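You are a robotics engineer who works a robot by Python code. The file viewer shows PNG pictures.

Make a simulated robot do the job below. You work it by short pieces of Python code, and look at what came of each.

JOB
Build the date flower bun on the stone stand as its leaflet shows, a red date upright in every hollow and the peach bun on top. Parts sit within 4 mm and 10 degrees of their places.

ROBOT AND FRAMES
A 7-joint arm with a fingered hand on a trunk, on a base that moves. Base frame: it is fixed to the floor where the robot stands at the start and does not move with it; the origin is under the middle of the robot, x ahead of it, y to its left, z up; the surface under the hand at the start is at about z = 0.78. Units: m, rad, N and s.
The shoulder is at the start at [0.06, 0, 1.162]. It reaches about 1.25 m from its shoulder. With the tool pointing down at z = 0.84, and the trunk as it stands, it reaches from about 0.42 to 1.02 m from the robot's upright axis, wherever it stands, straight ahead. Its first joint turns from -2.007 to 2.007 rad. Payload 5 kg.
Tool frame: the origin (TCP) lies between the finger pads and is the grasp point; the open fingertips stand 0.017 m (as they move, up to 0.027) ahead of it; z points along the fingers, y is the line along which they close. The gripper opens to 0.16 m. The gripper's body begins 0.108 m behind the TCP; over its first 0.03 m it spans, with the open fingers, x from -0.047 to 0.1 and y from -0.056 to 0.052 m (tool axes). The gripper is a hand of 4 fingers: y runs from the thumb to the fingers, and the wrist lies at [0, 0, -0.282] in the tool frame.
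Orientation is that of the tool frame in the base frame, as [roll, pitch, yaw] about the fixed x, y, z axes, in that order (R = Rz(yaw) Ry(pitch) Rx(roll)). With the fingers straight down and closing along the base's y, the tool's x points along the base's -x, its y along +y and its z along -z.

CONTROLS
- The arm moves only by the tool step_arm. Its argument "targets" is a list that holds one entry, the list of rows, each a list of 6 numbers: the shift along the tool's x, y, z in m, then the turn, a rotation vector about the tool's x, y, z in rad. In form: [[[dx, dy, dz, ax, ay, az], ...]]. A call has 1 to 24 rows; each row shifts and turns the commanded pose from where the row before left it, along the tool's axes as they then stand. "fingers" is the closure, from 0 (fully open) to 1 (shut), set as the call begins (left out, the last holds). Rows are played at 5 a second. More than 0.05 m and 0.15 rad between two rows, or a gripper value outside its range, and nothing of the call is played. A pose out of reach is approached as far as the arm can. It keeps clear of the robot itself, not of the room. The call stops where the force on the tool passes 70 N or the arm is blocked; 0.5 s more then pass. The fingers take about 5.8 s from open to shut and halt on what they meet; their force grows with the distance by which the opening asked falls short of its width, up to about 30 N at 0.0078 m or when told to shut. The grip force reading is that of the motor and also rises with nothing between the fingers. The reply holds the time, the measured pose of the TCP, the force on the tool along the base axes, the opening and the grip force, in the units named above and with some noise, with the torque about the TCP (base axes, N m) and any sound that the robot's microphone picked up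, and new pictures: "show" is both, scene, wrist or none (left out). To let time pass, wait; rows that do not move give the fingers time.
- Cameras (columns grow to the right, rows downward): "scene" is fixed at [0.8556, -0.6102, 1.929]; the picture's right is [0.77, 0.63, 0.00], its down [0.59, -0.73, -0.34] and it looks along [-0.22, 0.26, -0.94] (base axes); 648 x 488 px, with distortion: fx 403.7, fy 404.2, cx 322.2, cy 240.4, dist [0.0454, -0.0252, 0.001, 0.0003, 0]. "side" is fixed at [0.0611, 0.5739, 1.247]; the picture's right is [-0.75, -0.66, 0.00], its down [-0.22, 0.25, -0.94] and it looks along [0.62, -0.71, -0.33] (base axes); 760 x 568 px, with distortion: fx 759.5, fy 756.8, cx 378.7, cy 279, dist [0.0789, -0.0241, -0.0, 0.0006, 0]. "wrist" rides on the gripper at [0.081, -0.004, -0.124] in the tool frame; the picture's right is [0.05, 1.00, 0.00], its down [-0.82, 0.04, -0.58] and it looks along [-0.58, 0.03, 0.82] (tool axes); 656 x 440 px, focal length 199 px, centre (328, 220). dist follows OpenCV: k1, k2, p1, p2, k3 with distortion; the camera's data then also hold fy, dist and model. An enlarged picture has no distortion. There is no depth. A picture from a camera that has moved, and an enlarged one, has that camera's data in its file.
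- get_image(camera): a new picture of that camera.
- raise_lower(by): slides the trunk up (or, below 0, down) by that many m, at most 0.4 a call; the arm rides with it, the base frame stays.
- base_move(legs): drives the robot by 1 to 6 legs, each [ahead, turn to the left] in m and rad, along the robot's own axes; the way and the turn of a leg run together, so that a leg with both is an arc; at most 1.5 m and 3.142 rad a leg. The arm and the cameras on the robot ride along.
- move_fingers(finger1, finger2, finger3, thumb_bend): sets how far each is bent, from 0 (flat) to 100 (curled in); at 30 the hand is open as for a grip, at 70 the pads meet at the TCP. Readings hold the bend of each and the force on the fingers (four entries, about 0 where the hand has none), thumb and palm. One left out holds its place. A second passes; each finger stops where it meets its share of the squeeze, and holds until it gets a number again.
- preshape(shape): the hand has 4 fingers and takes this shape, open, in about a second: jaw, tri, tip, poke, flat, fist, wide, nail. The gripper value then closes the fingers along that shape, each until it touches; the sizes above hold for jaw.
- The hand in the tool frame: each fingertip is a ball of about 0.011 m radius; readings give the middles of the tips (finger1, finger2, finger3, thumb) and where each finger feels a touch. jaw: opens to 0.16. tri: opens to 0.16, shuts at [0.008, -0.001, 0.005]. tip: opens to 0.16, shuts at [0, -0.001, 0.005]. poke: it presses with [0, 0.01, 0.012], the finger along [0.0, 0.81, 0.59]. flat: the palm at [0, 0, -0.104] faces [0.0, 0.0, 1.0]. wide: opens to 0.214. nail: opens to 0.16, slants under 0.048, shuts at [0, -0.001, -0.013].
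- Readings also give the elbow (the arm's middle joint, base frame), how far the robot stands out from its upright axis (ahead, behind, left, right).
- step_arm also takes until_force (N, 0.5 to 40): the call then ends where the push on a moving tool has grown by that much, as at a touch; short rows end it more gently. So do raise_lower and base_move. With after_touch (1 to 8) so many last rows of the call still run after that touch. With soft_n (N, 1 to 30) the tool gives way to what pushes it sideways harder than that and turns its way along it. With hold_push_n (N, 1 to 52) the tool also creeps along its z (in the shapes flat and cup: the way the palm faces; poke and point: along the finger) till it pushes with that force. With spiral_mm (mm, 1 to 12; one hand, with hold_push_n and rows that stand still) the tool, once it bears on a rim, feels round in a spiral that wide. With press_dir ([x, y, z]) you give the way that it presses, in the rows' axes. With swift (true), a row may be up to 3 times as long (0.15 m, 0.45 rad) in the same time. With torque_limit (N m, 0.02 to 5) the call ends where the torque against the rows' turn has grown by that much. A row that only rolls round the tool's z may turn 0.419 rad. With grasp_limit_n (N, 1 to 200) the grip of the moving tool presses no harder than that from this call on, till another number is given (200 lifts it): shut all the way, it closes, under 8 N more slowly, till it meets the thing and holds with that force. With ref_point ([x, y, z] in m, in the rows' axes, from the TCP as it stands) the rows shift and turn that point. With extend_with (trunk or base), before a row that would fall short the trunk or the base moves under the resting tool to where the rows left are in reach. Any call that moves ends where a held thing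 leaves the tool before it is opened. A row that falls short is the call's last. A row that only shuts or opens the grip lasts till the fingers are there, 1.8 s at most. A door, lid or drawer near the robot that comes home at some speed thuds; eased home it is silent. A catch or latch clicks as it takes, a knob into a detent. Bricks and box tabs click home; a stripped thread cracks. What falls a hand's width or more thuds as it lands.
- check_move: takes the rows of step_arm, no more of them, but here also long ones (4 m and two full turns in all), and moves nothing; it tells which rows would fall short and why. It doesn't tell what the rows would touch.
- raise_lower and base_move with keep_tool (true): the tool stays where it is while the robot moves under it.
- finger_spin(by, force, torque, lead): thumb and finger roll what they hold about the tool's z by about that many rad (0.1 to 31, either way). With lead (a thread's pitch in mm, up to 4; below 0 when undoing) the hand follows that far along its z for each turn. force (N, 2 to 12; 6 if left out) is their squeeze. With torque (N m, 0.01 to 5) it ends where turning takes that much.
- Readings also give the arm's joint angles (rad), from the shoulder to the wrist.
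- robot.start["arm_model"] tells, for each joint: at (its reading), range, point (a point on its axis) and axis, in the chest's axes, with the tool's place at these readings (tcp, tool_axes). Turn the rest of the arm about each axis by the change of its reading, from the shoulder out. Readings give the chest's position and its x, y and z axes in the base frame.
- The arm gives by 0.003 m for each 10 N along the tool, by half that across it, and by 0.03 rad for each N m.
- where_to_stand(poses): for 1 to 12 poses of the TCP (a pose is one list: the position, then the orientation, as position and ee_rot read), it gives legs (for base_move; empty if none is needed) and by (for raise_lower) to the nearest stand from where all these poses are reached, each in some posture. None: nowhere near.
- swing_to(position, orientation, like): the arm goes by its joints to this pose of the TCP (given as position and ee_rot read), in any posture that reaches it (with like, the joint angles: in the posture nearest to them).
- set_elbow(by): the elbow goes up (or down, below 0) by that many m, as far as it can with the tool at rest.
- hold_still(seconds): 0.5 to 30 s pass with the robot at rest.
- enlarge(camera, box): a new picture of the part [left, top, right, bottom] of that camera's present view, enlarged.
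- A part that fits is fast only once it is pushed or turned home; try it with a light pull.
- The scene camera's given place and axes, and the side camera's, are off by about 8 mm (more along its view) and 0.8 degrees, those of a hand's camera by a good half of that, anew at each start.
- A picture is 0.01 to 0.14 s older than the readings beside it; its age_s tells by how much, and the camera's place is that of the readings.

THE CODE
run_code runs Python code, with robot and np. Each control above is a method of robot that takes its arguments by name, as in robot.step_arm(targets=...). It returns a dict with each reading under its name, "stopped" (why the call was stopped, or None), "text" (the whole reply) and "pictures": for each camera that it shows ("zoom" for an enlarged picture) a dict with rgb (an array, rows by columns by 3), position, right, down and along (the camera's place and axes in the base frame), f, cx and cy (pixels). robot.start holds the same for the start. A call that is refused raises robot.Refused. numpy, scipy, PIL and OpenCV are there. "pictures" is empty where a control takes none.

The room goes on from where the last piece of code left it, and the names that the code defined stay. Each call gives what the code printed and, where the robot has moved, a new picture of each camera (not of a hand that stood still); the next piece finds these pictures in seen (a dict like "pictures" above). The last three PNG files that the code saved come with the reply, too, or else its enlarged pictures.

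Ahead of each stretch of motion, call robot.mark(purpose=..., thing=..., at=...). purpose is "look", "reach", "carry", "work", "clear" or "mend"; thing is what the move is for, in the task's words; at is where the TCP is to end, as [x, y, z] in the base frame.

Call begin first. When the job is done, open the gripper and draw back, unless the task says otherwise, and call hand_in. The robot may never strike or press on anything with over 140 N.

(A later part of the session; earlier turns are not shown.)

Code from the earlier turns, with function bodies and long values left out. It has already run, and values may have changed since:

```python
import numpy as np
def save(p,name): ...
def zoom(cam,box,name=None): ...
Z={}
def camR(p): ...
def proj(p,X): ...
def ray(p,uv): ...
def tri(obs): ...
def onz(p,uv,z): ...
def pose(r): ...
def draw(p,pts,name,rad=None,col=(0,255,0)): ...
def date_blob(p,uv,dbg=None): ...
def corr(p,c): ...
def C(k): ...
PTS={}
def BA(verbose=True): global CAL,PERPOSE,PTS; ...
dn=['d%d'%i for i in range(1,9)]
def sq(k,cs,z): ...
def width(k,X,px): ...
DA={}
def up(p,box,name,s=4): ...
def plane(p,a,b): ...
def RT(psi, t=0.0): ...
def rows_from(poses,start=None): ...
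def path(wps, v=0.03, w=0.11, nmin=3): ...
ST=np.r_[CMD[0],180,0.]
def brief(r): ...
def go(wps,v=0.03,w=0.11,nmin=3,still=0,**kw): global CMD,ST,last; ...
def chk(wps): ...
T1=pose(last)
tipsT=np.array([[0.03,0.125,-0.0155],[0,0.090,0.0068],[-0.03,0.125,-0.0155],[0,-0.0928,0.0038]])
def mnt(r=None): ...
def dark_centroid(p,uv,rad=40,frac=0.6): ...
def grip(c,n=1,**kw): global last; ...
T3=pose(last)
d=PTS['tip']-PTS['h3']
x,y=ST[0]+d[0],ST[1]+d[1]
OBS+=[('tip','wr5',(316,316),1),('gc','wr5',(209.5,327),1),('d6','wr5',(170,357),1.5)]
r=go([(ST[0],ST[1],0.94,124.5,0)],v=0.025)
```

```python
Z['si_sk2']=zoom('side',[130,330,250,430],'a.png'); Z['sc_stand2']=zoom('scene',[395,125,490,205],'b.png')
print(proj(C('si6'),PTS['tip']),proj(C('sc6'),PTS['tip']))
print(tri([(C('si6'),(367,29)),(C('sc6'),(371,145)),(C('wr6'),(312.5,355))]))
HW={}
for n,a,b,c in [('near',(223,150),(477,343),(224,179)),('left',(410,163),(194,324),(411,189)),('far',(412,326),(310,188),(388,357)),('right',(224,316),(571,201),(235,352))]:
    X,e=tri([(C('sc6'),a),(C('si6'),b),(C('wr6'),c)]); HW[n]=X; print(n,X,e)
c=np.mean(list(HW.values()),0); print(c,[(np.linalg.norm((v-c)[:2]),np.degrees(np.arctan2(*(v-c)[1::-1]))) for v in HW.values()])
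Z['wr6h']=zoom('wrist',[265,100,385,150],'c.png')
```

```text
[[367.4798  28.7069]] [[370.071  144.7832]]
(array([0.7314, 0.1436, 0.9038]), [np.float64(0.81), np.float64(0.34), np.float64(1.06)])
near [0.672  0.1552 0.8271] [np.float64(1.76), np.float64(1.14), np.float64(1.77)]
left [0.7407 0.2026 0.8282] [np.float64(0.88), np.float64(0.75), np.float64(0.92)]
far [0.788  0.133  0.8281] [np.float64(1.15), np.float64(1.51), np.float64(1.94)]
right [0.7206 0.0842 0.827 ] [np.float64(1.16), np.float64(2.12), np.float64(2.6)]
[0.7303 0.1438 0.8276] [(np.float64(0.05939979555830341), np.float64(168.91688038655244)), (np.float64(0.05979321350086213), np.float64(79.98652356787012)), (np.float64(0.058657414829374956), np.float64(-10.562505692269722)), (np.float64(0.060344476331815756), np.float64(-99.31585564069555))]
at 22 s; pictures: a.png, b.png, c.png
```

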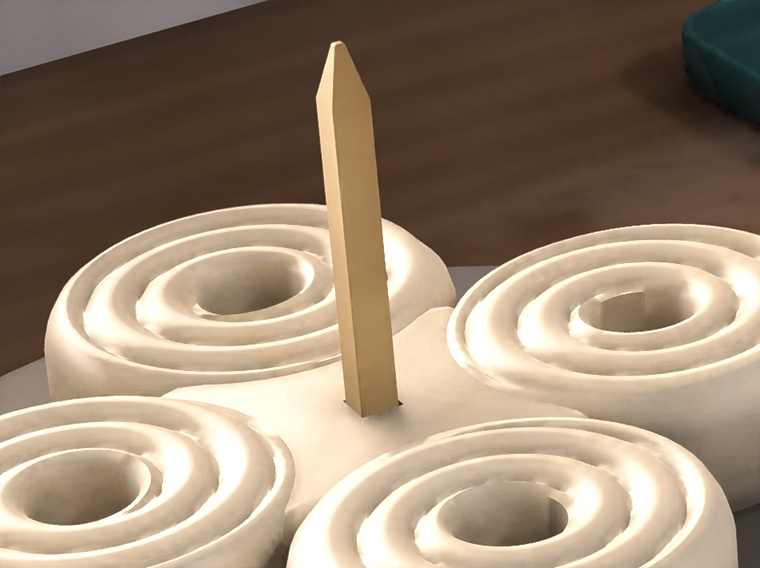

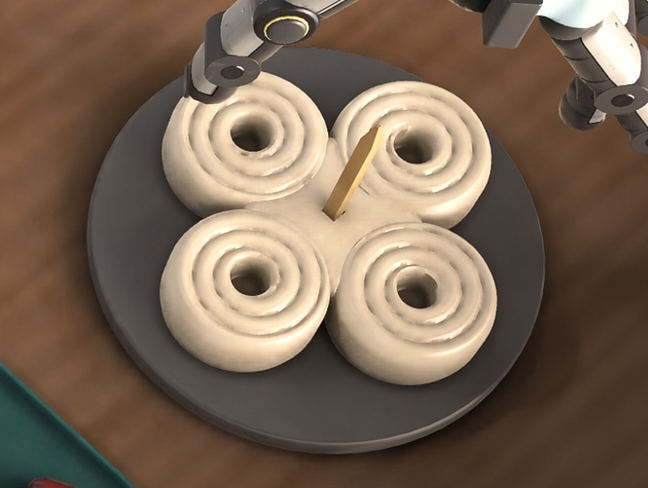

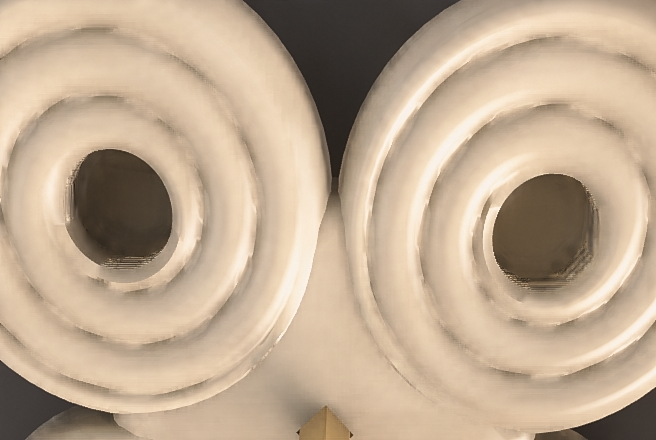

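```python
OBS+=[('tip','wr6',(312.5,355),1.5)]
BA(False); print(PTS['tip'])
CEN=np.array([0.7307,0.1434])
def hollow(az,rad): return CEN+rad*np.array([np.cos(np.radians(az)),np.sin(np.radians(az))])
def seg(a,b,r,n=6): return [np.r_[np.array(a)+(np.array(b)-np.array(a))*s,r] for s in np.linspace(0,1,n)]
def hand_spheres(open_=0.008):
    S=[]
    for x in (0.03,-0.03): S+=seg((x,0.04,-0.106),(x,0.125,-0.0155),0.012,10)
    J=[(0,0.04,-0.106),(0,0.068+open_/2,-0.052),(0,0.043+open_,-0.012),(0,0.021+open_,0.006)]
    for a,b in zip(J[:-1],J[1:]): S+=seg(a,b,0.012)
    S[-1][3]=0.0105
    J=[(0,-0.035,-0.106),(0,-0.07-open_/2,-0.052),(0,-0.045-open_,-0.012),(0,-0.023-open_,0.004)]
    for a,b in zip(J[:-1],J[1:]): S+=seg(a,b,0.014)
    S[-1][3]=0.0125
    for x in (-0.025,0.025):
        for y in (-0.03,0.03):
            for z in (-0.128,-0.15): S.append(np.array([x,y,z,0.027]))
    S+=seg((0.05,-0.004,-0.13),(0.088,-0.004,-0.128),0.022,3)+seg((-0.05,0,-0.13),(-0.055,0,-0.115),0.015,2)
    S+=seg((0,0,-0.17),(0,0,-0.23),0.04,3)+[np.array([0,0,-0.282,0.068])]
    return np.array(S)
def cyl(P,c,r,z1):
    a=np.linalg.norm(P[:,:2]-np.array(c[:2]),axis=1)-r; b=P[:,2]-z1
    return np.where((a>0)&(b>0),np.hypot(a,b),np.maximum(a,b))
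def u(a): return np.array([np.cos(np.radians(a)),np.sin(np.radians(a)),0.])
def dcap(P,c,ax,h=0.008,r=0.0108):
    s=np.clip((P-c)@ax,-h,h); return np.linalg.norm(P-c-s[:,None]*ax,axis=1)-r
TC=np.array([[0.480,-0.440],[0.537,-0.010],[0.893,-0.060],[0.833,-0.488]])
def obstacles(P,present):
    D={}
    for d in dn:
        if d in present: D[d]=dcap(P,PTS[d],u(DA[d]))
    if 'peach' in present: D['peach']=cyl(P,PTS['pt'],0.026,0.835)
    if 'green' in present: D['green']=cyl(P,PTS['gc'],0.044,0.808)
    if 'yellow' in present: D['yellow']=np.min([cyl(P,PTS['yc']+0.0425*u(37.3+90*i),0.031,0.829) for i in range(4)],0)
    D['riser']=np.minimum(cyl(P,PTS['wc'],0.054,0.798),cyl(P,PTS['yc'],0.04,0.798))
    D['rim']=np.min([dcap(P,np.r_[(a+b)/2,0.792],np.r_[(b-a)/np.linalg.norm(b-a),0],np.linalg.norm(b-a)/2,0.004) for a,b in zip(TC,np.roll(TC,1,0))],0)
    a=0.963+0.136*P[:,1]-P[:,0]; b=np.abs(P[:,2]-0.912)-0.016
    D['sill']=np.minimum(np.where((a>0)&(b>0),np.hypot(a,b),np.maximum(a,b)),a+0.045)
    e1=PTS['Lbr']-PTS['Lbl'];e1/=np.linalg.norm(e1);e2=PTS['G3']-PTS['Lbl'];e2-=e1*(e1@e2);e2/=np.linalg.norm(e2)
    Q=P-PTS['Lbl']; D['leaf']=np.linalg.norm(Q-np.clip(Q@e1,0,0.42)[:,None]*e1-np.clip(Q@e2,0,0.3)[:,None]*e2,axis=1)-0.003
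    D['W']=np.min([cyl(P,hollow(-10+90*i,0.059),0.0415,0.831) for i in range(4)],0)
    D['stand']=cyl(P,CEN,0.122,0.797); D['skewer']=cyl(P,CEN,0.005,0.905)
    for i in range(4):
        if 'W%d'%i in present: D['W%d'%i]=cyl(P,hollow(-10+90*i,0.059),0.0105,0.85)
        if 'Y%d'%i in present: D['Y%d'%i]=cyl(P,hollow(35+90*i,0.0425),0.0105,0.88)
    if 'Y' in present: D['Y']=np.min([cyl(P,hollow(35+90*i,0.0425),0.031,0.862) for i in range(4)],0)
    return D
def clear(s,present,open_=0.008,S=None,n=3):
    S=hand_spheres(open_) if S is None else S; P=np.array(s[:3])+S[:,:3]@RT(s[3],s[4]).T
    D={k:round(1000*float((v-S[:,3]).min())) for k,v in obstacles(P,present).items()}
    return sorted(D.items(),key=lambda kv:kv[1])[:n]
PIN=np.array([0,-0.001,0.0055])
def pick_pose(d,psi,t,off=0.005,z=0.7985):
    a=u(psi)*np.sign(t) # the end that goes into the hollow
    c=PTS[d]-off*a; c[2]=z
    return np.r_[c-RT(psi,t)@PIN,psi,t]
pres=set(dn)|{'peach','green','yellow'}
for d in dn:
    for psi in (DA[d],DA[d]+180):
        for t in (28,-28):
            print(d,round(psi),t,clear(pick_pose(d,psi,t),pres-{d}))
for t in (-62,62):
  for i in range(4):
    print('hollow az',-10+90*i,'t',t,[(psi,clear(np.r_[np.r_[hollow(-10+90*i,0.059),0.846]-RT(psi,t)@PIN,psi,t],pres|{'W%d'%j for j in range(4) if j!=i},n=1)[0]) for psi in (range(70,300,20) if t<0 else range(-110,120,20))])
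```

```text
[0.7309 0.1431 0.9042]
d1 20 28 [('d2', -15), ('d4', -8), ('rim', -6)]
d1 20 -28 [('d2', -10), ('rim', -8), ('green', -2)]
d1 200 28 [('W', -31), ('d2', -11), ('rim', -8)]
d1 200 -28 [('d2', -16), ('rim', -6), ('W', -5)]
d2 -6 28 [('d1', -16), ('d3', -2), ('yellow', 4)]
d2 -6 -28 [('d1', -10), ('d5', -7), ('d3', -1)]
d2 174 28 [('d1', -9), ('d3', -3), ('stand', 4)]
d2 174 -28 [('d1', -15), ('stand', -5), ('d3', -4)]
d3 2 28 [('d4', -13), ('yellow', -2), ('riser', 0)]
d3 2 -28 [('d4', -11), ('d2', -5), ('peach', 7)]
d3 182 28 [('d4', -12), ('rim', -5), ('d2', -3)]
d3 182 -28 [('yellow', -17), ('d4', -14), ('d2', 4)]
d4 39 28 [('peach', -16), ('yellow', -9), ('d3', 11)]
d4 39 -28 [('peach', -21), ('d3', -3), ('yellow', 0)]
d4 219 28 [('yellow', -32), ('d3', -1), ('riser', -1)]
d4 219 -28 [('yellow', -28), ('riser', -7), ('d3', 12)]
d5 81 28 [('peach', 1), ('d4', 3), ('rim', 5)]
d5 81 -28 [('d4', -7), ('d6', 4), ('rim', 6)]
d5 261 28 [('yellow', -17), ('d4', -6), ('d6', 2)]
d5 261 -28 [('peach', -1), ('d4', 5), ('yellow', 11)]
d6 32 28 [('peach', -10), ('rim', -4), ('green', 3)]
d6 32 -28 [('sill', -17), ('green', -11), ('rim', 7)]
d6 212 28 [('sill', -16), ('green', -10), ('rim', 5)]
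d6 212 -28 [('d2', -13), ('peach', 2), ('green', 5)]
d7 -75 28 [('riser', -7), ('peach', 3), ('rim', 23)]
d7 -75 -28 [('leaf', -9), ('rim', 6), ('riser', 22)]
d7 105 28 [('leaf', -10), ('rim', 17), ('d8', 28)]
d7 105 -28 [('peach', 1), ('rim', 7), ('riser', 33)]
d8 40 28 [('leaf', -8), ('rim', 1), ('d7', 23)]
d8 40 -28 [('d7', 8), ('rim', 11), ('sill', 20)]
d8 220 28 [('d7', 10), ('rim', 10), ('peach', 15)]
d8 220 -28 [('riser', -7), ('rim', 0), ('leaf', 16)]
hollow az -10 t -62 [(70, ('W1', 1)), (90, ('skewer', -11)), (110, ('skewer', -10)), (130, ('W', 3)), (150, ('W', -2)), (170, ('W', -22)), (190, ('W', -9)), (210, ('W2', -8)), (230, ('W2', -18)), (250, ('W', -14)), (270, ('W', -4)), (290, ('W', -9))]
hollow az 80 t -62 [(70, ('W', 3)), (90, ('W', 3)), (110, ('W', 3)), (130, ('W', 3)), (150, ('W2', -1)), (170, ('skewer', -2)), (190, ('skewer', -17)), (210, ('skewer', -2)), (230, ('W0', 2)), (250, ('W', -17)), (270, ('W', -15)), (290, ('W', -9))]
hollow az 170 t -62 [(70, ('W', -14)), (90, ('W', -4)), (110, ('W', -9)), (130, ('W', 3)), (150, ('W', 3)), (170, ('W', 3)), (190, ('W', 3)), (210, ('W', 3)), (230, ('W3', 2)), (250, ('W3', 1)), (270, ('skewer', -11)), (290, ('skewer', -10))]
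hollow az 260 t -62 [(70, ('W', -17)), (90, ('W', -15)), (110, ('W', -9)), (130, ('W1', -14)), (150, ('W1', -17)), (170, ('W', -14)), (190, ('W', -9)), (210, ('W', -5)), (230, ('yellow', 0)), (250, ('yellow', -19)), (270, ('W', 3)), (290, ('W', 3))]
hollow az -10 t 62 [(-110, ('W', -4)), (-90, ('W', -14)), (-70, ('W2', -18)), (-50, ('W2', -8)), (-30, ('W', -9)), (-10, ('W2', -10)), (10, ('W1', -1)), (30, ('W', 3)), (50, ('skewer', -10)), (70, ('skewer', -11)), (90, ('W3', 1)), (110, ('W3', 2))]
hollow az 80 t 62 [(-110, ('W', 3)), (-90, ('W', 3)), (-70, ('W', 3)), (-50, ('W', -5)), (-30, ('W', -9)), (-10, ('W', -14)), (10, ('W3', -17)), (30, ('W3', -14)), (50, ('W', -9)), (70, ('W', -4)), (90, ('W2', 1)), (110, ('W2', 2))]
hollow az 170 t 62 [(-110, ('skewer', -11)), (-90, ('W1', 1)), (-70, ('W1', 2)), (-50, ('W', 3)), (-30, ('W', 3)), (-10, ('W', 3)), (10, ('W', 3)), (30, ('W', 3)), (50, ('W', -9)), (70, ('W', -4)), (90, ('W', -14)), (110, ('W0', -18))]
hollow az 260 t 62 [(-110, ('W', -4)), (-90, ('W0', 1)), (-70, ('W0', 2)), (-50, ('skewer', -2)), (-30, ('skewer', -17)), (-10, ('skewer', -2)), (10, ('W2', -1)), (30, ('W', 3)), (50, ('W', 3)), (70, ('W', 3)), (90, ('W', 3)), (110, ('W', 3))]
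at 22 s; pictures: none, as the robot has not moved
```

```python
def tplane(k,T,uv,x):
    o,d=ray(C(k),uv); o=T[1].T@(o-T[0]); d=T[1].T@d; return o+d*(x-o[0])/d[0]
def ang(a,b): v=b-a; return round(float(np.hypot(v[1],v[2])),4),round(float(np.degrees(np.arctan2(v[1],v[2]))),1)
M=tplane('si_h1',T1,(328,237),0.03); print('mcp',M)
for nm,k,T,pip,dip,x,tip in [('f1 b0','si_h1',T1,(203,352),(126,428),0.042,tipsT[0]),('f2 b30','si_f1',T1,(515,33),(411,272),0.012,tipsT[1]),('th b30','si_t1',T1,(277,62),(376,298),0.015,tipsT[3]),
   ('f1 b27','si3',T3,(47,88),(13,217),0.042,np.array([0,0.095,0.0045])),('f2 b42','si3',T3,(110,189),(110,189),0.012,np.array([0,0.0665,0.007])),('th b41','si3',T3,(609,72),(630,213),0.015,np.array([0,-0.073,0.0048]))]:
    a=tplane(k,T,pip,x);b=tplane(k,T,dip,x); m=M*[1,np.sign(a[1]),1]; print(nm,a,b,ang(m,a),ang(a,b),ang(b,tip))
```

```text
mcp [ 0.03    0.0357 -0.1083]
f1 b0 [ 0.042   0.0804 -0.0675] [ 0.042   0.1082 -0.0379] (0.0605, 47.6) (0.0406, 43.2) (0.028, 36.9)
f2 b30 [ 0.012   0.0702 -0.0587] [ 0.012   0.085  -0.0205] (0.0604, 34.8) (0.041, 21.2) (0.0277, 10.3)
th b30 [ 0.015  -0.0689 -0.0568] [ 0.015  -0.0862 -0.0201] (0.0613, -32.8) (0.0405, -25.2) (0.0248, -15.5)
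f1 b27 [ 0.042   0.0725 -0.0592] [ 0.042   0.0873 -0.0213] (0.0614, 36.9) (0.0407, 21.3) (0.0269, 16.6)
f2 b42 [ 0.012   0.0739 -0.019 ] [ 0.012   0.0739 -0.019 ] (0.0971, 23.1) (0.0, 0.0) (0.027, -15.8)
th b41 [ 0.015  -0.0751 -0.061 ] [ 0.015  -0.0786 -0.0201] (0.0615, -39.7) (0.041, -4.9) (0.0255, 12.6)
at 22 s; pictures: none, as the robot has not moved
```

```python
robot.mark(purpose='reach',thing='red date',at=[float(v) for v in PTS['d5']+[0,0,0.006]])
r=robot.move_fingers(finger1=100,finger3=100,finger2=61,thumb_bend=61); last=r; brief(r); print(r['fingertips'],r['bend'])
Z['si7']=zoom('side',[70,170,290,335],'a.png'); Z['sc7']=zoom('scene',[410,85,510,160],'b.png')
```

```text
stop None t 23.6 pos [0.7317, 0.1427, 0.9403] err [-1.2 -2.6  0.3] rerr [-0.21  0.1   0.  ]
  F [0.6, 0.3, 0.0] T [0.03, 0.04, 0.01] gap 0.1532 grip 0.0 ff [0.0, 0.0, 0.0, 0.0, 0.0, 0.0] q [-0.138, 0.667, 0.101, 1.726, -0.094, 0.757, -0.318]
[[0.0295, 0.1025, 0.0011], [-0.0004, 0.0636, 0.0112], [-0.0299, 0.0951, 0.0055], [0.0009, -0.0627, 0.0128]] [20.0, 43.0, 25.0, 35.0]
at 24 s; pictures: scene, wrist, side, a.png, b.png
```

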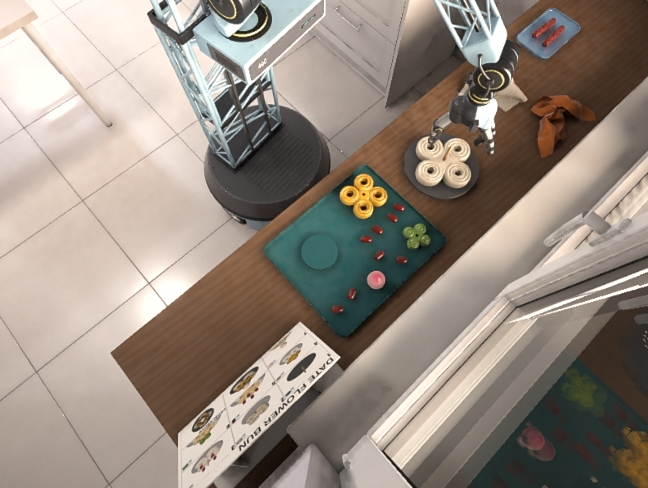

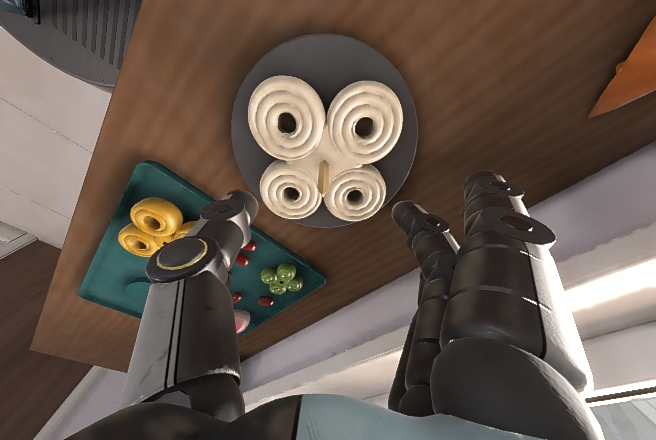

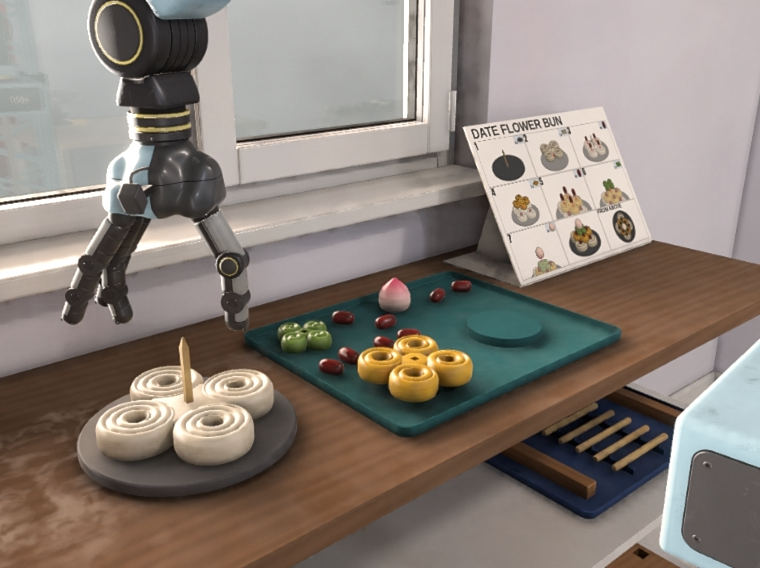

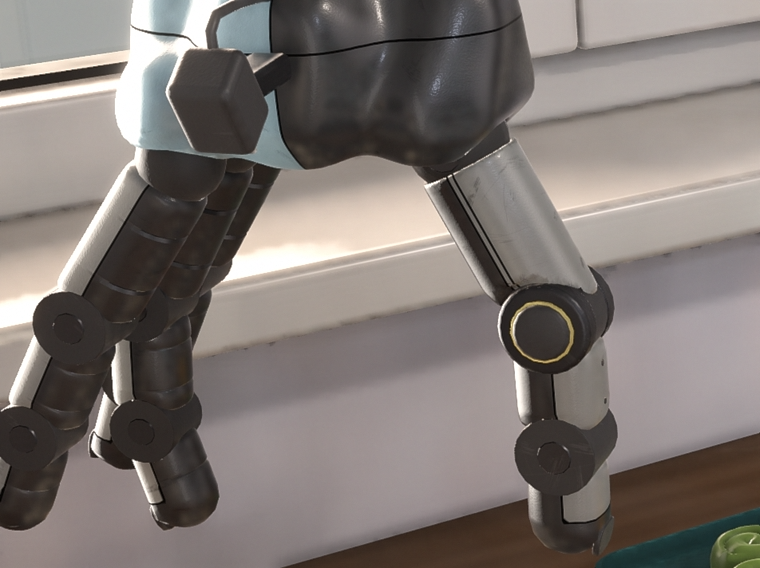

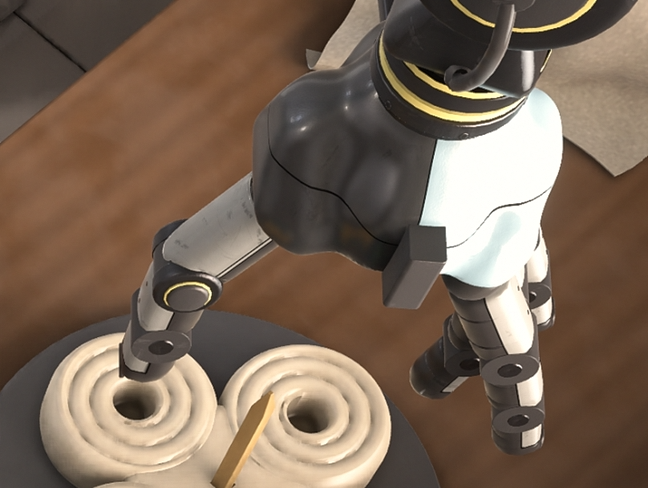

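```python
r=go([(0.737,0.06,0.945,114,0),(0.757,-0.225,0.89,82,8)],v=0.02); mnt(); print(r['fingertips'],r['bend'])
Z['si8']=zoom('side',[290,150,470,300],'a.png')
```

```text
stop None t 28.3 pos [0.7565, -0.2267, 0.8888] err [-0.5 -1.7 -1.2] rerr [ 0.02 -0.04  0.27]
  F [0.4, 1.7, -0.3] T [0.02, 0.03, -0.05] gap 0.0227 grip 0.1 ff [0.1, 0.1, 0.0, 0.0, 0.0, 0.0] q [0.38, 0.815, 0.019, 1.567, 0.173, 0.799, -0.356]
[[0.0294, -0.009, 0.0002], [-0.0002, 0.0286, 0.0074], [-0.0304, -0.0076, 0.0032], [-0.0006, -0.0315, 0.0037]] [77.0, 61.0, 76.0, 61.0]
at 28 s; pictures: scene, wrist, side, a.png
```

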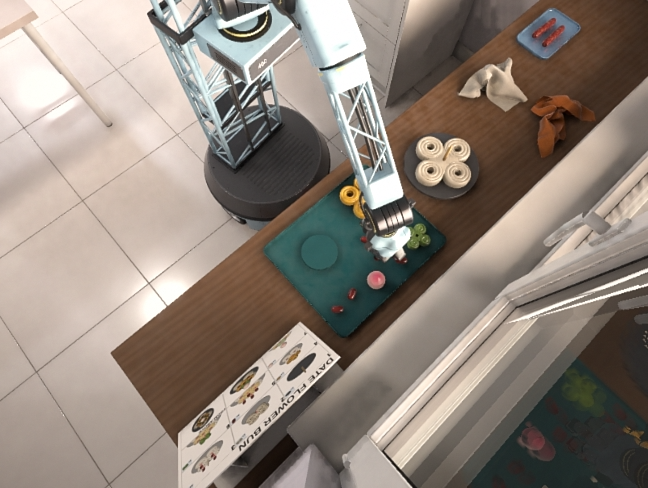

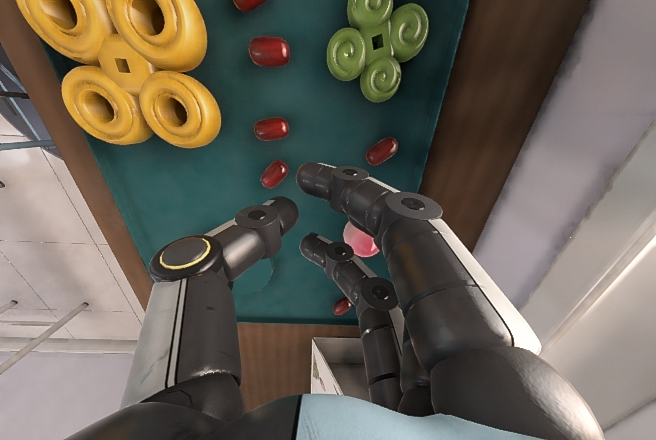

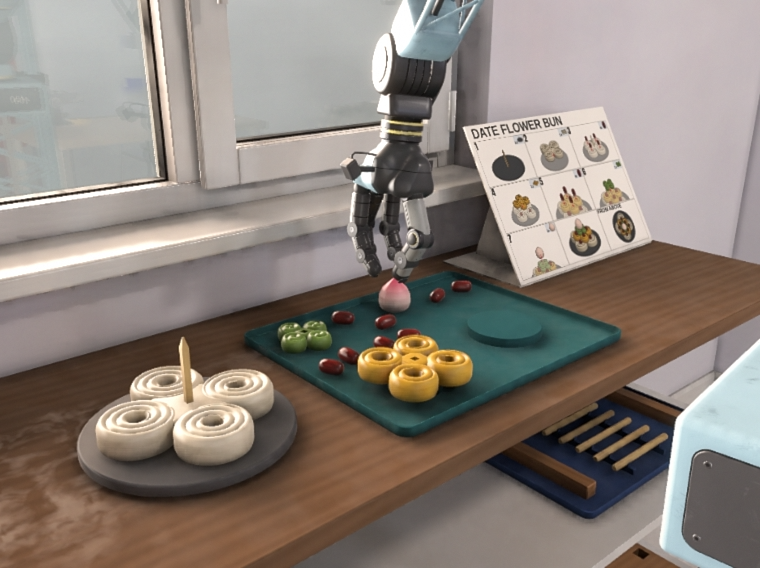

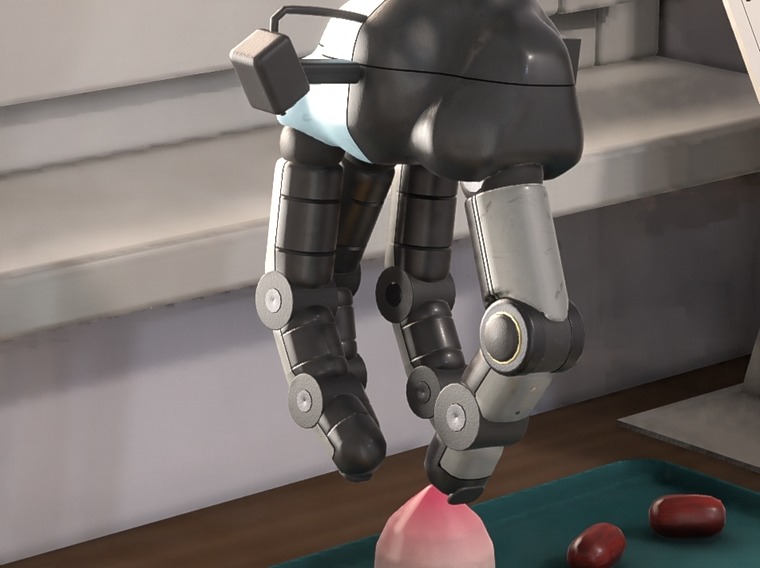

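```python
r=robot.hold_still(seconds=2.0); last=r; brief(r); print(r['fingertips'],r['bend'])
Z['si8']=zoom('side',[290,150,470,300],'a.png')
```

```text
stop None t 30.3 pos [0.7565, -0.2265, 0.8891] err [-0.5 -1.5 -0.9] rerr [-0.1  -0.02  0.27]
  F [0.8, 0.3, 0.1] T [-0.03, -0.01, 0.0] gap 0.0212 grip 0.1 ff [0.0, 0.0, 0.0, 0.1, 0.1, 0.0] q [0.38, 0.815, 0.019, 1.569, 0.171, 0.798, -0.354]
[[0.0303, -0.0196, -0.0129], [-0.0002, 0.0286, 0.0074], [-0.0313, -0.0181, -0.0103], [-0.0006, -0.0315, 0.0037]] [84.0, 61.0, 82.0, 61.0]
at 30 s; pictures: scene, wrist, side, a.png
```

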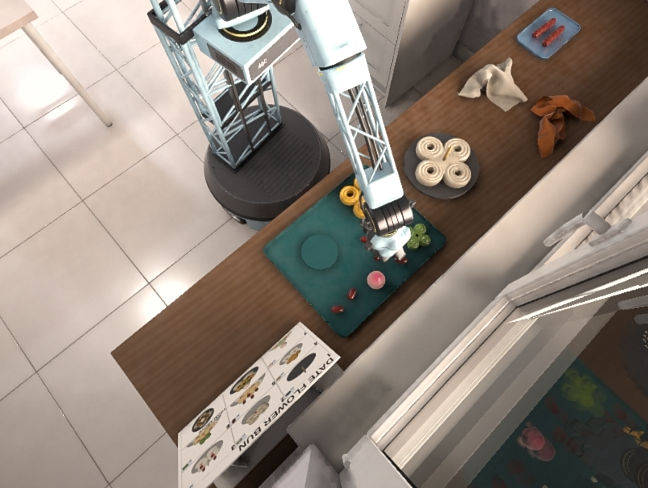

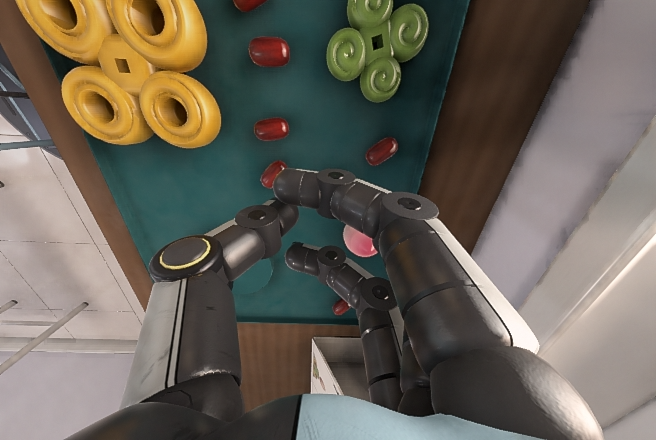

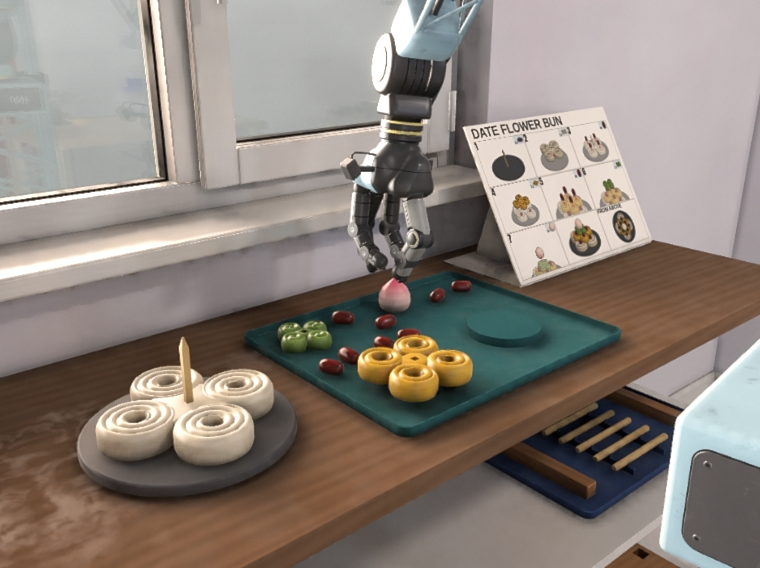

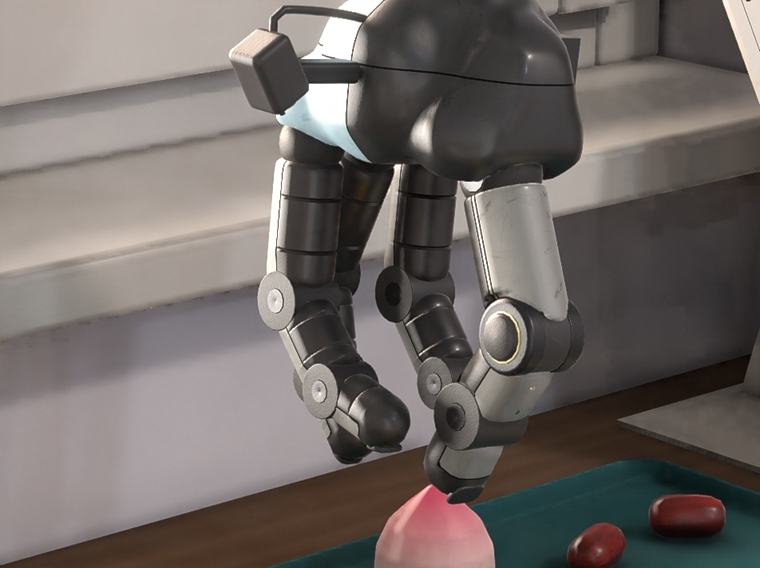

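```python
r=robot.hold_still(seconds=4.0); last=r; brief(r); print(r['fingertips'],r['bend'])
Z['si8']=zoom('side',[290,150,470,300],'a.png'); T8=pose(last)
```

```text
stop None t 34.3 pos [0.7565, -0.2265, 0.8891] err [-0.5 -1.5 -0.9] rerr [-0.1  -0.02  0.27]
  F [0.0, 0.1, -0.2] T [0.01, -0.03, -0.02] gap 0.0378 grip 0.1 ff [0.0, 0.0, 0.0, 0.0, 0.1, 0.0] q [0.38, 0.815, 0.019, 1.569, 0.171, 0.798, -0.354]
[[0.0304, -0.026, -0.0417], [-0.0002, 0.0286, 0.0074], [-0.0301, -0.0258, -0.0363], [-0.0006, -0.0292, 0.0037]] [95.0, 61.0, 93.0, 42.0]
at 34 s; pictures: scene, wrist, side, a.png
```

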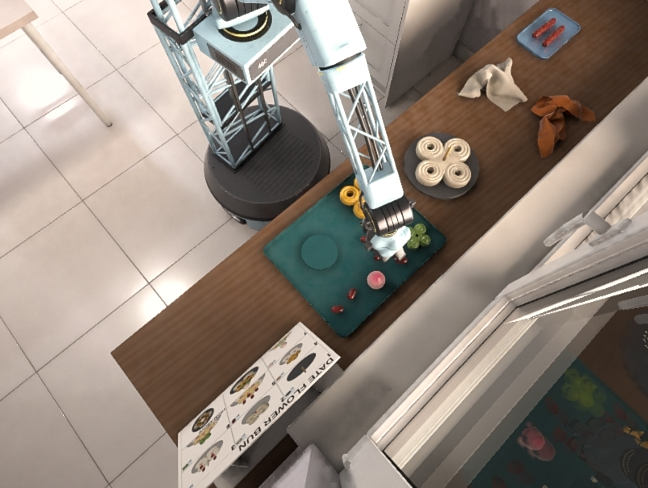

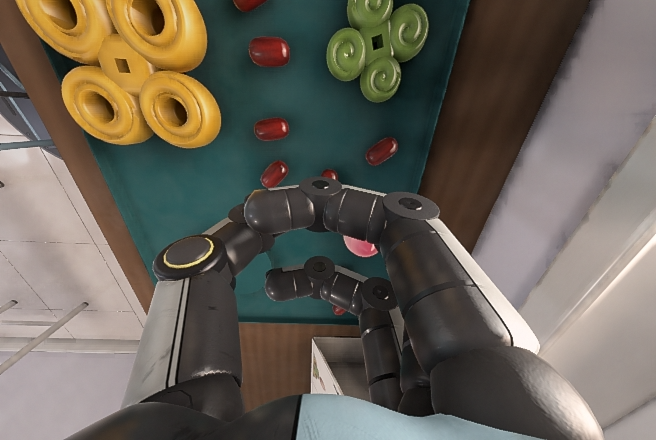

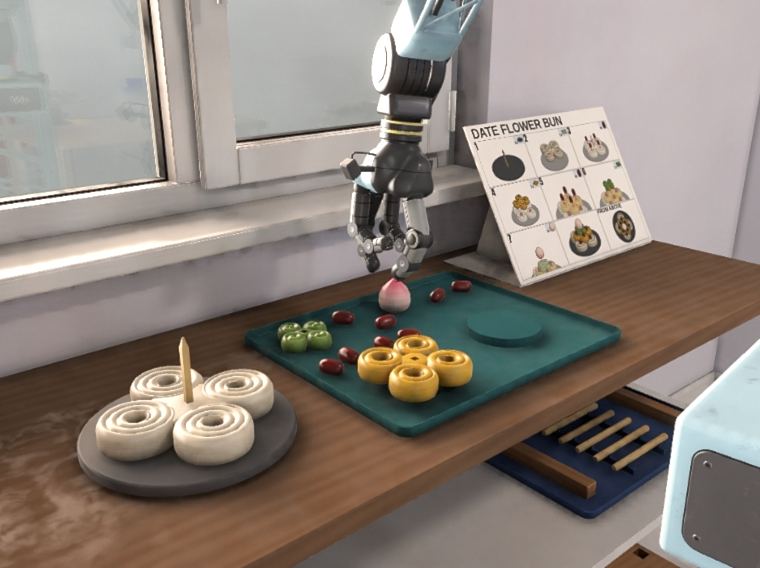

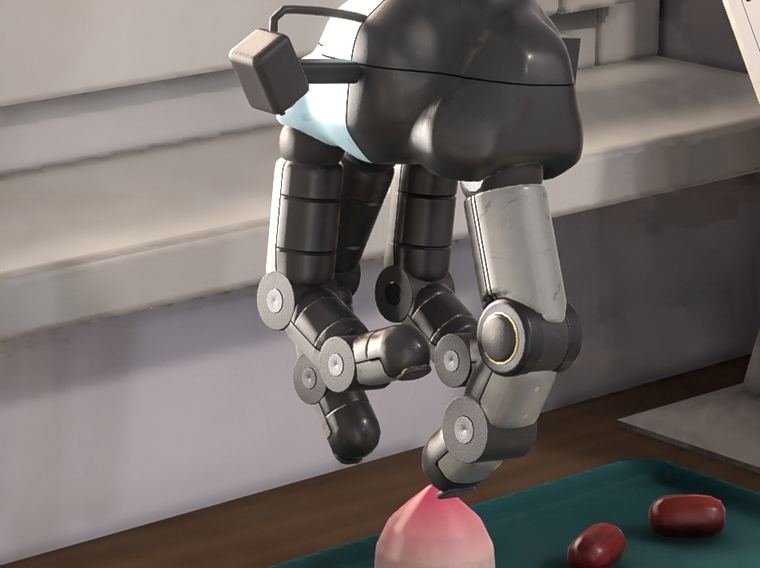

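```python
r=robot.hold_still(seconds=1.5); last=r; brief(r); print(r['fingertips'],r['bend'])
Z['si9']=zoom('side',[330,185,450,285],'a.png'); Z['wr9']=zoom('wrist',[130,150,460,370],'b.png'); Z['sc9']=zoom('scene',[350,205,440,280],'c.png')
```

```text
stop None t 35.8 pos [0.7565, -0.2266, 0.8891] err [-0.5 -1.6 -0.9] rerr [-0.1  -0.02  0.27]
  F [-0.7, -0.1, -1.0] T [0.02, -0.01, 0.02] gap 0.0437 grip 0.1 ff [0.0, 0.0, 0.1, 0.1, 0.1, 0.0] q [0.38, 0.815, 0.019, 1.569, 0.171, 0.798, -0.354]
[[0.0309, -0.0258, -0.0509], [-0.0002, 0.0286, 0.0074], [-0.0299, -0.0263, -0.0449], [0.0, -0.0262, -0.0013]] [99.0, 61.0, 97.0, 42.0]
at 36 s; pictures: scene, wrist, side, a.png, b.png, c.png
```

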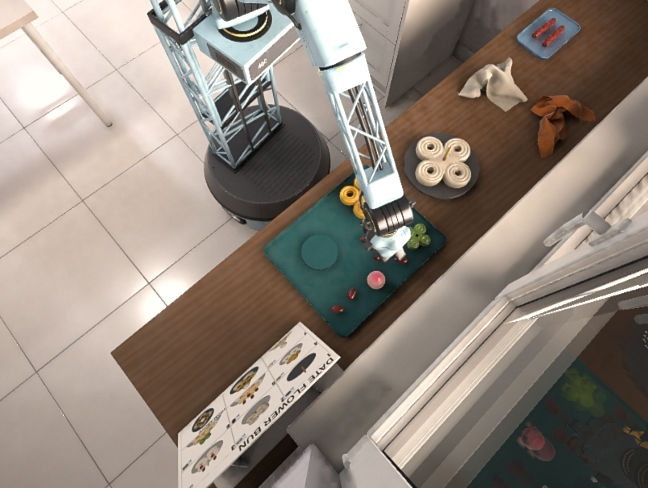

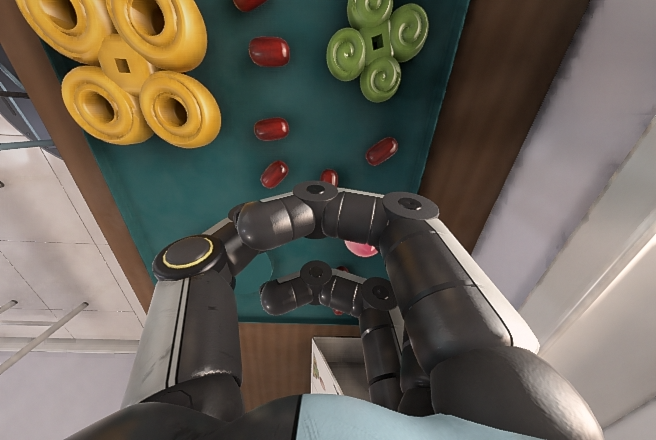

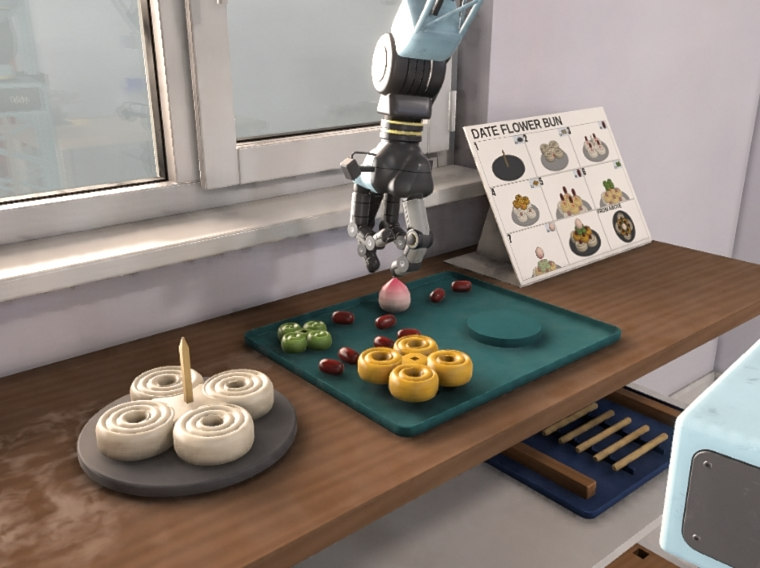

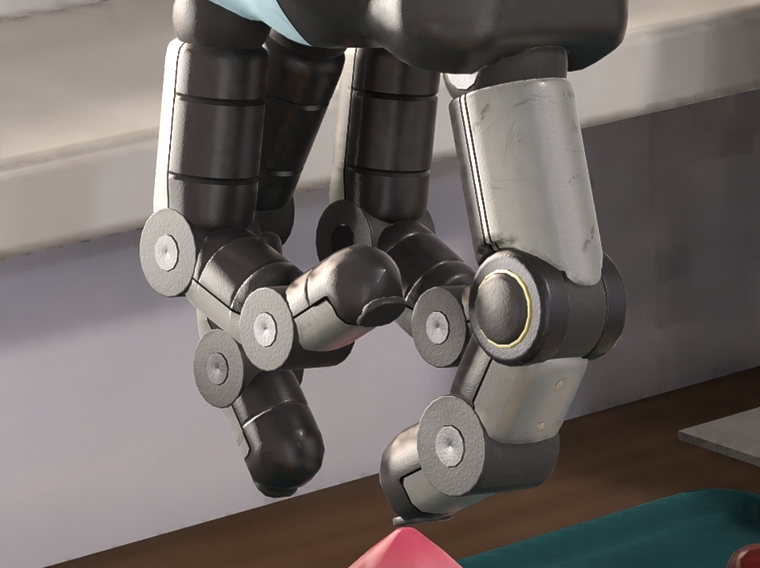

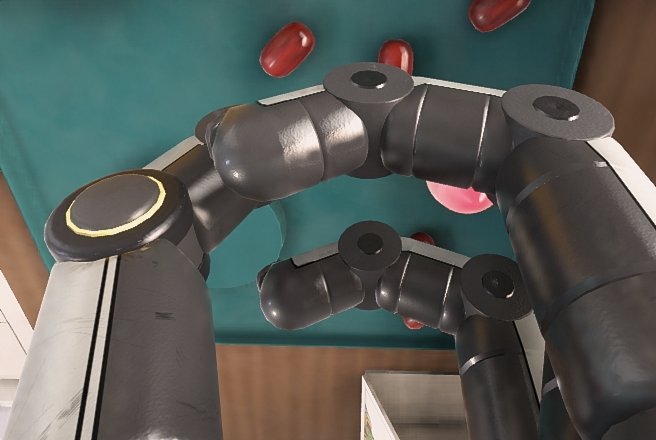

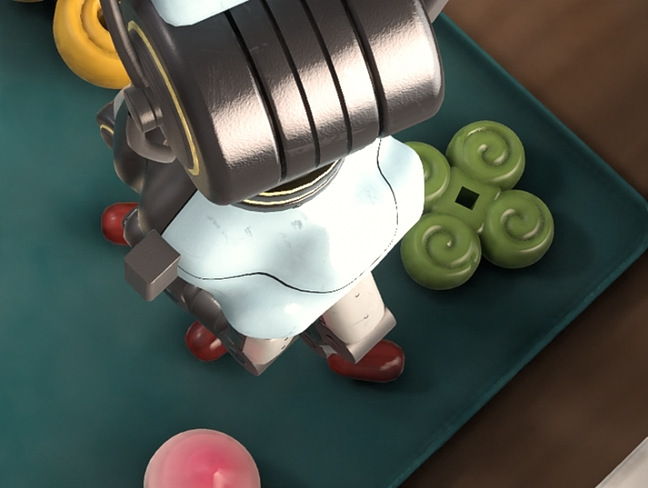

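```python
T9=pose(last)
for nm,uv,x in [('f1 pip',(165,252),.042),('f1 dip',(264,328),.042),('f2 dip',(217,368),.012),('th pip',(503,308),.015),('th dip',(449,445),.015),('f3 dip',(436,326),-.018)]: print(nm,tplane('si9',T9,uv,x))
def hand_spheres(open_=0.008,f1='flat'):
    S=[]
    cur=[(0.038,-0.108),(0.034,-0.049),(-0.002,-0.035),(-0.026,-0.05)]
    for x,k in ((0.03,f1),(-0.03,'curl')):
        if k=='flat': S+=seg((x,0.04,-0.106),(x,0.125,-0.0155),0.012,10)
        else:
            for a,b in zip(cur[:-1],cur[1:]): S+=seg((x,)+a,(x,)+b,0.013)
    J=[(0,0.038,-0.108),(0,0.056+open_/2,-0.052),(0,0.041+open_,-0.014),(0,0.0205+open_,0.007)]
    for a,b,r in zip(J[:-1],J[1:],(.012,.012,.0105)): S+=seg(a,b,r)
    J=[(0,-0.035,-0.106),(0,-0.062-open_/2,-0.052),(0,-0.043-open_,-0.014),(0,-0.023-open_,0.004)]
    for a,b,r in zip(J[:-1],J[1:],(.016,.015,.0125)): S+=seg(a,b,r)
    for x in (-0.025,0.025):
        for y in (-0.03,0.03):
            for z in (-0.128,-0.15): S.append(np.array([x,y,z,0.027]))
    S+=seg((0.05,-0.004,-0.13),(0.088,-0.004,-0.128),0.022,3)+seg((-0.05,0,-0.13),(-0.055,0,-0.115),0.015,2)
    S+=seg((0,0,-0.17),(0,0,-0.23),0.04,3)+[np.array([0,0,-0.282,0.068])]
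    return np.array(S)
for f1 in ('flat',):
  S=hand_spheres(f1=f1); print(f1)
  for d in dn:
    for psi in (DA[d],DA[d]+180):
        print(d,round(psi),clear(pick_pose(d,psi,45),pres-{d},S=S,n=4))
  for i in range(4):
    print('W az',-10+90*i,[(psi,)+clear(np.r_[np.r_[hollow(-10+90*i,0.059),0.846]-RT(psi,-45)@PIN,psi,-45],pres|{'W%d'%j for j in range(4) if j!=i},S=S,n=1)[0] for psi in range(50,300,15)])
  for i in range(4):
    print('Y az',35+90*i,[(psi,)+clear(np.r_[np.r_[hollow(35+90*i,0.0425),0.877]-RT(psi,-45)@PIN,psi,-45],{'green','Y'}|{'W%d'%j for j in range(4)}|{'Y%d'%j for j in range(4) if j!=i},S=S,n=1)[0] for psi in range(50,300,15)])
```

```text
f1 pip [ 0.042   0.0351 -0.0484]
f1 dip [ 0.042  -0.006  -0.0376]
f2 dip [ 0.012   0.0449 -0.0136]
th pip [ 0.015  -0.0623 -0.0536]
th dip [ 0.015  -0.0489 -0.0158]
f3 dip [-0.018  -0.0052 -0.0344]
flat
d1 20 [('yellow', -29), ('d2', -14), ('rim', -6), ('riser', 6)]
d1 200 [('d2', -9), ('rim', -8), ('green', -2), ('W', 7)]
d2 -6 [('yellow', -27), ('d1', -15), ('d3', -1), ('riser', 3)]
d2 174 [('green', -15), ('d1', -7), ('sill', -4), ('d3', -1)]
d3 2 [('yellow', -30), ('d4', -12), ('d2', 6), ('riser', 7)]
d3 182 [('d4', -9), ('green', -5), ('d2', -4), ('sill', 3)]
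d4 39 [('peach', -12), ('yellow', -2), ('d3', 11), ('riser', 15)]
d4 219 [('yellow', -6), ('d5', -5), ('d3', -2), ('d2', 19)]
d5 81 [('peach', -24), ('d4', 5), ('d6', 21), ('d7', 30)]
d5 261 [('d4', -5), ('d6', -3), ('d3', 5), ('green', 7)]
d6 32 [('d5', -10), ('peach', -8), ('green', 7), ('rim', 22)]
d6 212 [('sill', -69), ('green', -9), ('rim', 0), ('d2', 26)]
d7 -75 [('peach', -15), ('rim', 25), ('d5', 29), ('riser', 29)]
d7 105 [('leaf', -69), ('d8', -10), ('rim', 14), ('sill', 27)]
d8 40 [('rim', -2), ('leaf', 1), ('d7', 23), ('riser', 47)]
d8 220 [('sill', -25), ('d7', 7), ('rim', 10), ('peach', 12)]
W az -10 [(50, 'W', 3), (65, 'W', 3), (80, 'skewer', -4), (95, 'skewer', -14), (110, 'skewer', -13), (125, 'skewer', -3), (140, 'skewer', 1), (155, 'W', 3), (170, 'W', 3), (185, 'W', 3), (200, 'W', -1), (215, 'skewer', -1), (230, 'skewer', -11), (245, 'skewer', -11), (260, 'W', -3), (275, 'W', 3), (290, 'W', -1)]
W az 80 [(50, 'W', 3), (65, 'W', 3), (80, 'W', 3), (95, 'W', 3), (110, 'W', 3), (125, 'W', 3), (140, 'W', 3), (155, 'W', 3), (170, 'skewer', -4), (185, 'skewer', -14), (200, 'skewer', -13), (215, 'skewer', -3), (230, 'skewer', 1), (245, 'W', 3), (260, 'W', 3), (275, 'W', 3), (290, 'W', -1)]
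W az 170 [(50, 'skewer', -11), (65, 'skewer', -11), (80, 'W', -3), (95, 'W', 3), (110, 'W', -1), (125, 'W', 3), (140, 'W', 3), (155, 'W', 3), (170, 'W', 3), (185, 'W', 3), (200, 'W', 3), (215, 'W', 3), (230, 'W', 3), (245, 'W', 3), (260, 'skewer', -4), (275, 'skewer', -14), (290, 'skewer', -13)]
W az 260 [(50, 'skewer', 1), (65, 'W', 3), (80, 'W', 3), (95, 'W', 3), (110, 'W', -1), (125, 'skewer', -1), (140, 'skewer', -11), (155, 'skewer', -11), (170, 'W', -3), (185, 'W', 3), (200, 'W', -1), (215, 'W', 3), (230, 'W', 3), (245, 'W', 3), (260, 'W', 3), (275, 'W', 3), (290, 'W', 3)]
Y az 35 [(50, 'Y', 3), (65, 'Y', 3), (80, 'Y1', -2), (95, 'Y1', -4), (110, 'Y1', -3), (125, 'skewer', -10), (140, 'skewer', -15), (155, 'skewer', -5), (170, 'Y3', -2), (185, 'Y3', -4), (200, 'Y3', -3), (215, 'Y', 3), (230, 'Y1', 0), (245, 'Y1', -2), (260, 'Y1', 0), (275, 'skewer', -2), (290, 'skewer', -12)]
Y az 125 [(50, 'skewer', -1), (65, 'Y0', -2), (80, 'Y0', 0), (95, 'Y', 3), (110, 'Y', 3), (125, 'Y', 3), (140, 'Y', 3), (155, 'Y', 3), (170, 'Y2', -2), (185, 'Y2', -4), (200, 'Y2', -3), (215, 'skewer', -10), (230, 'skewer', -15), (245, 'skewer', -5), (260, 'Y0', -2), (275, 'Y0', -4), (290, 'Y0', -3)]
Y az 215 [(50, 'Y3', 0), (65, 'Y3', -2), (80, 'Y3', 0), (95, 'skewer', -2), (110, 'skewer', -12), (125, 'skewer', -9), (140, 'skewer', -1), (155, 'Y1', -2), (170, 'Y1', 0), (185, 'Y', 3), (200, 'Y', 3), (215, 'Y', 3), (230, 'Y', 3), (245, 'Y', 3), (260, 'Y3', -2), (275, 'Y3', -4), (290, 'Y3', -3)]
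Y az 305 [(50, 'skewer', -15), (65, 'skewer', -5), (80, 'Y2', -2), (95, 'Y2', -4), (110, 'Y2', -3), (125, 'Y', 3), (140, 'Y0', 0), (155, 'Y0', -2), (170, 'Y0', 0), (185, 'skewer', -2), (200, 'skewer', -12), (215, 'skewer', -9), (230, 'skewer', -1), (245, 'Y2', -2), (260, 'Y2', 0), (275, 'Y', 3), (290, 'Y', 3)]
at 36 s; pictures: none, as the robot has not moved
```

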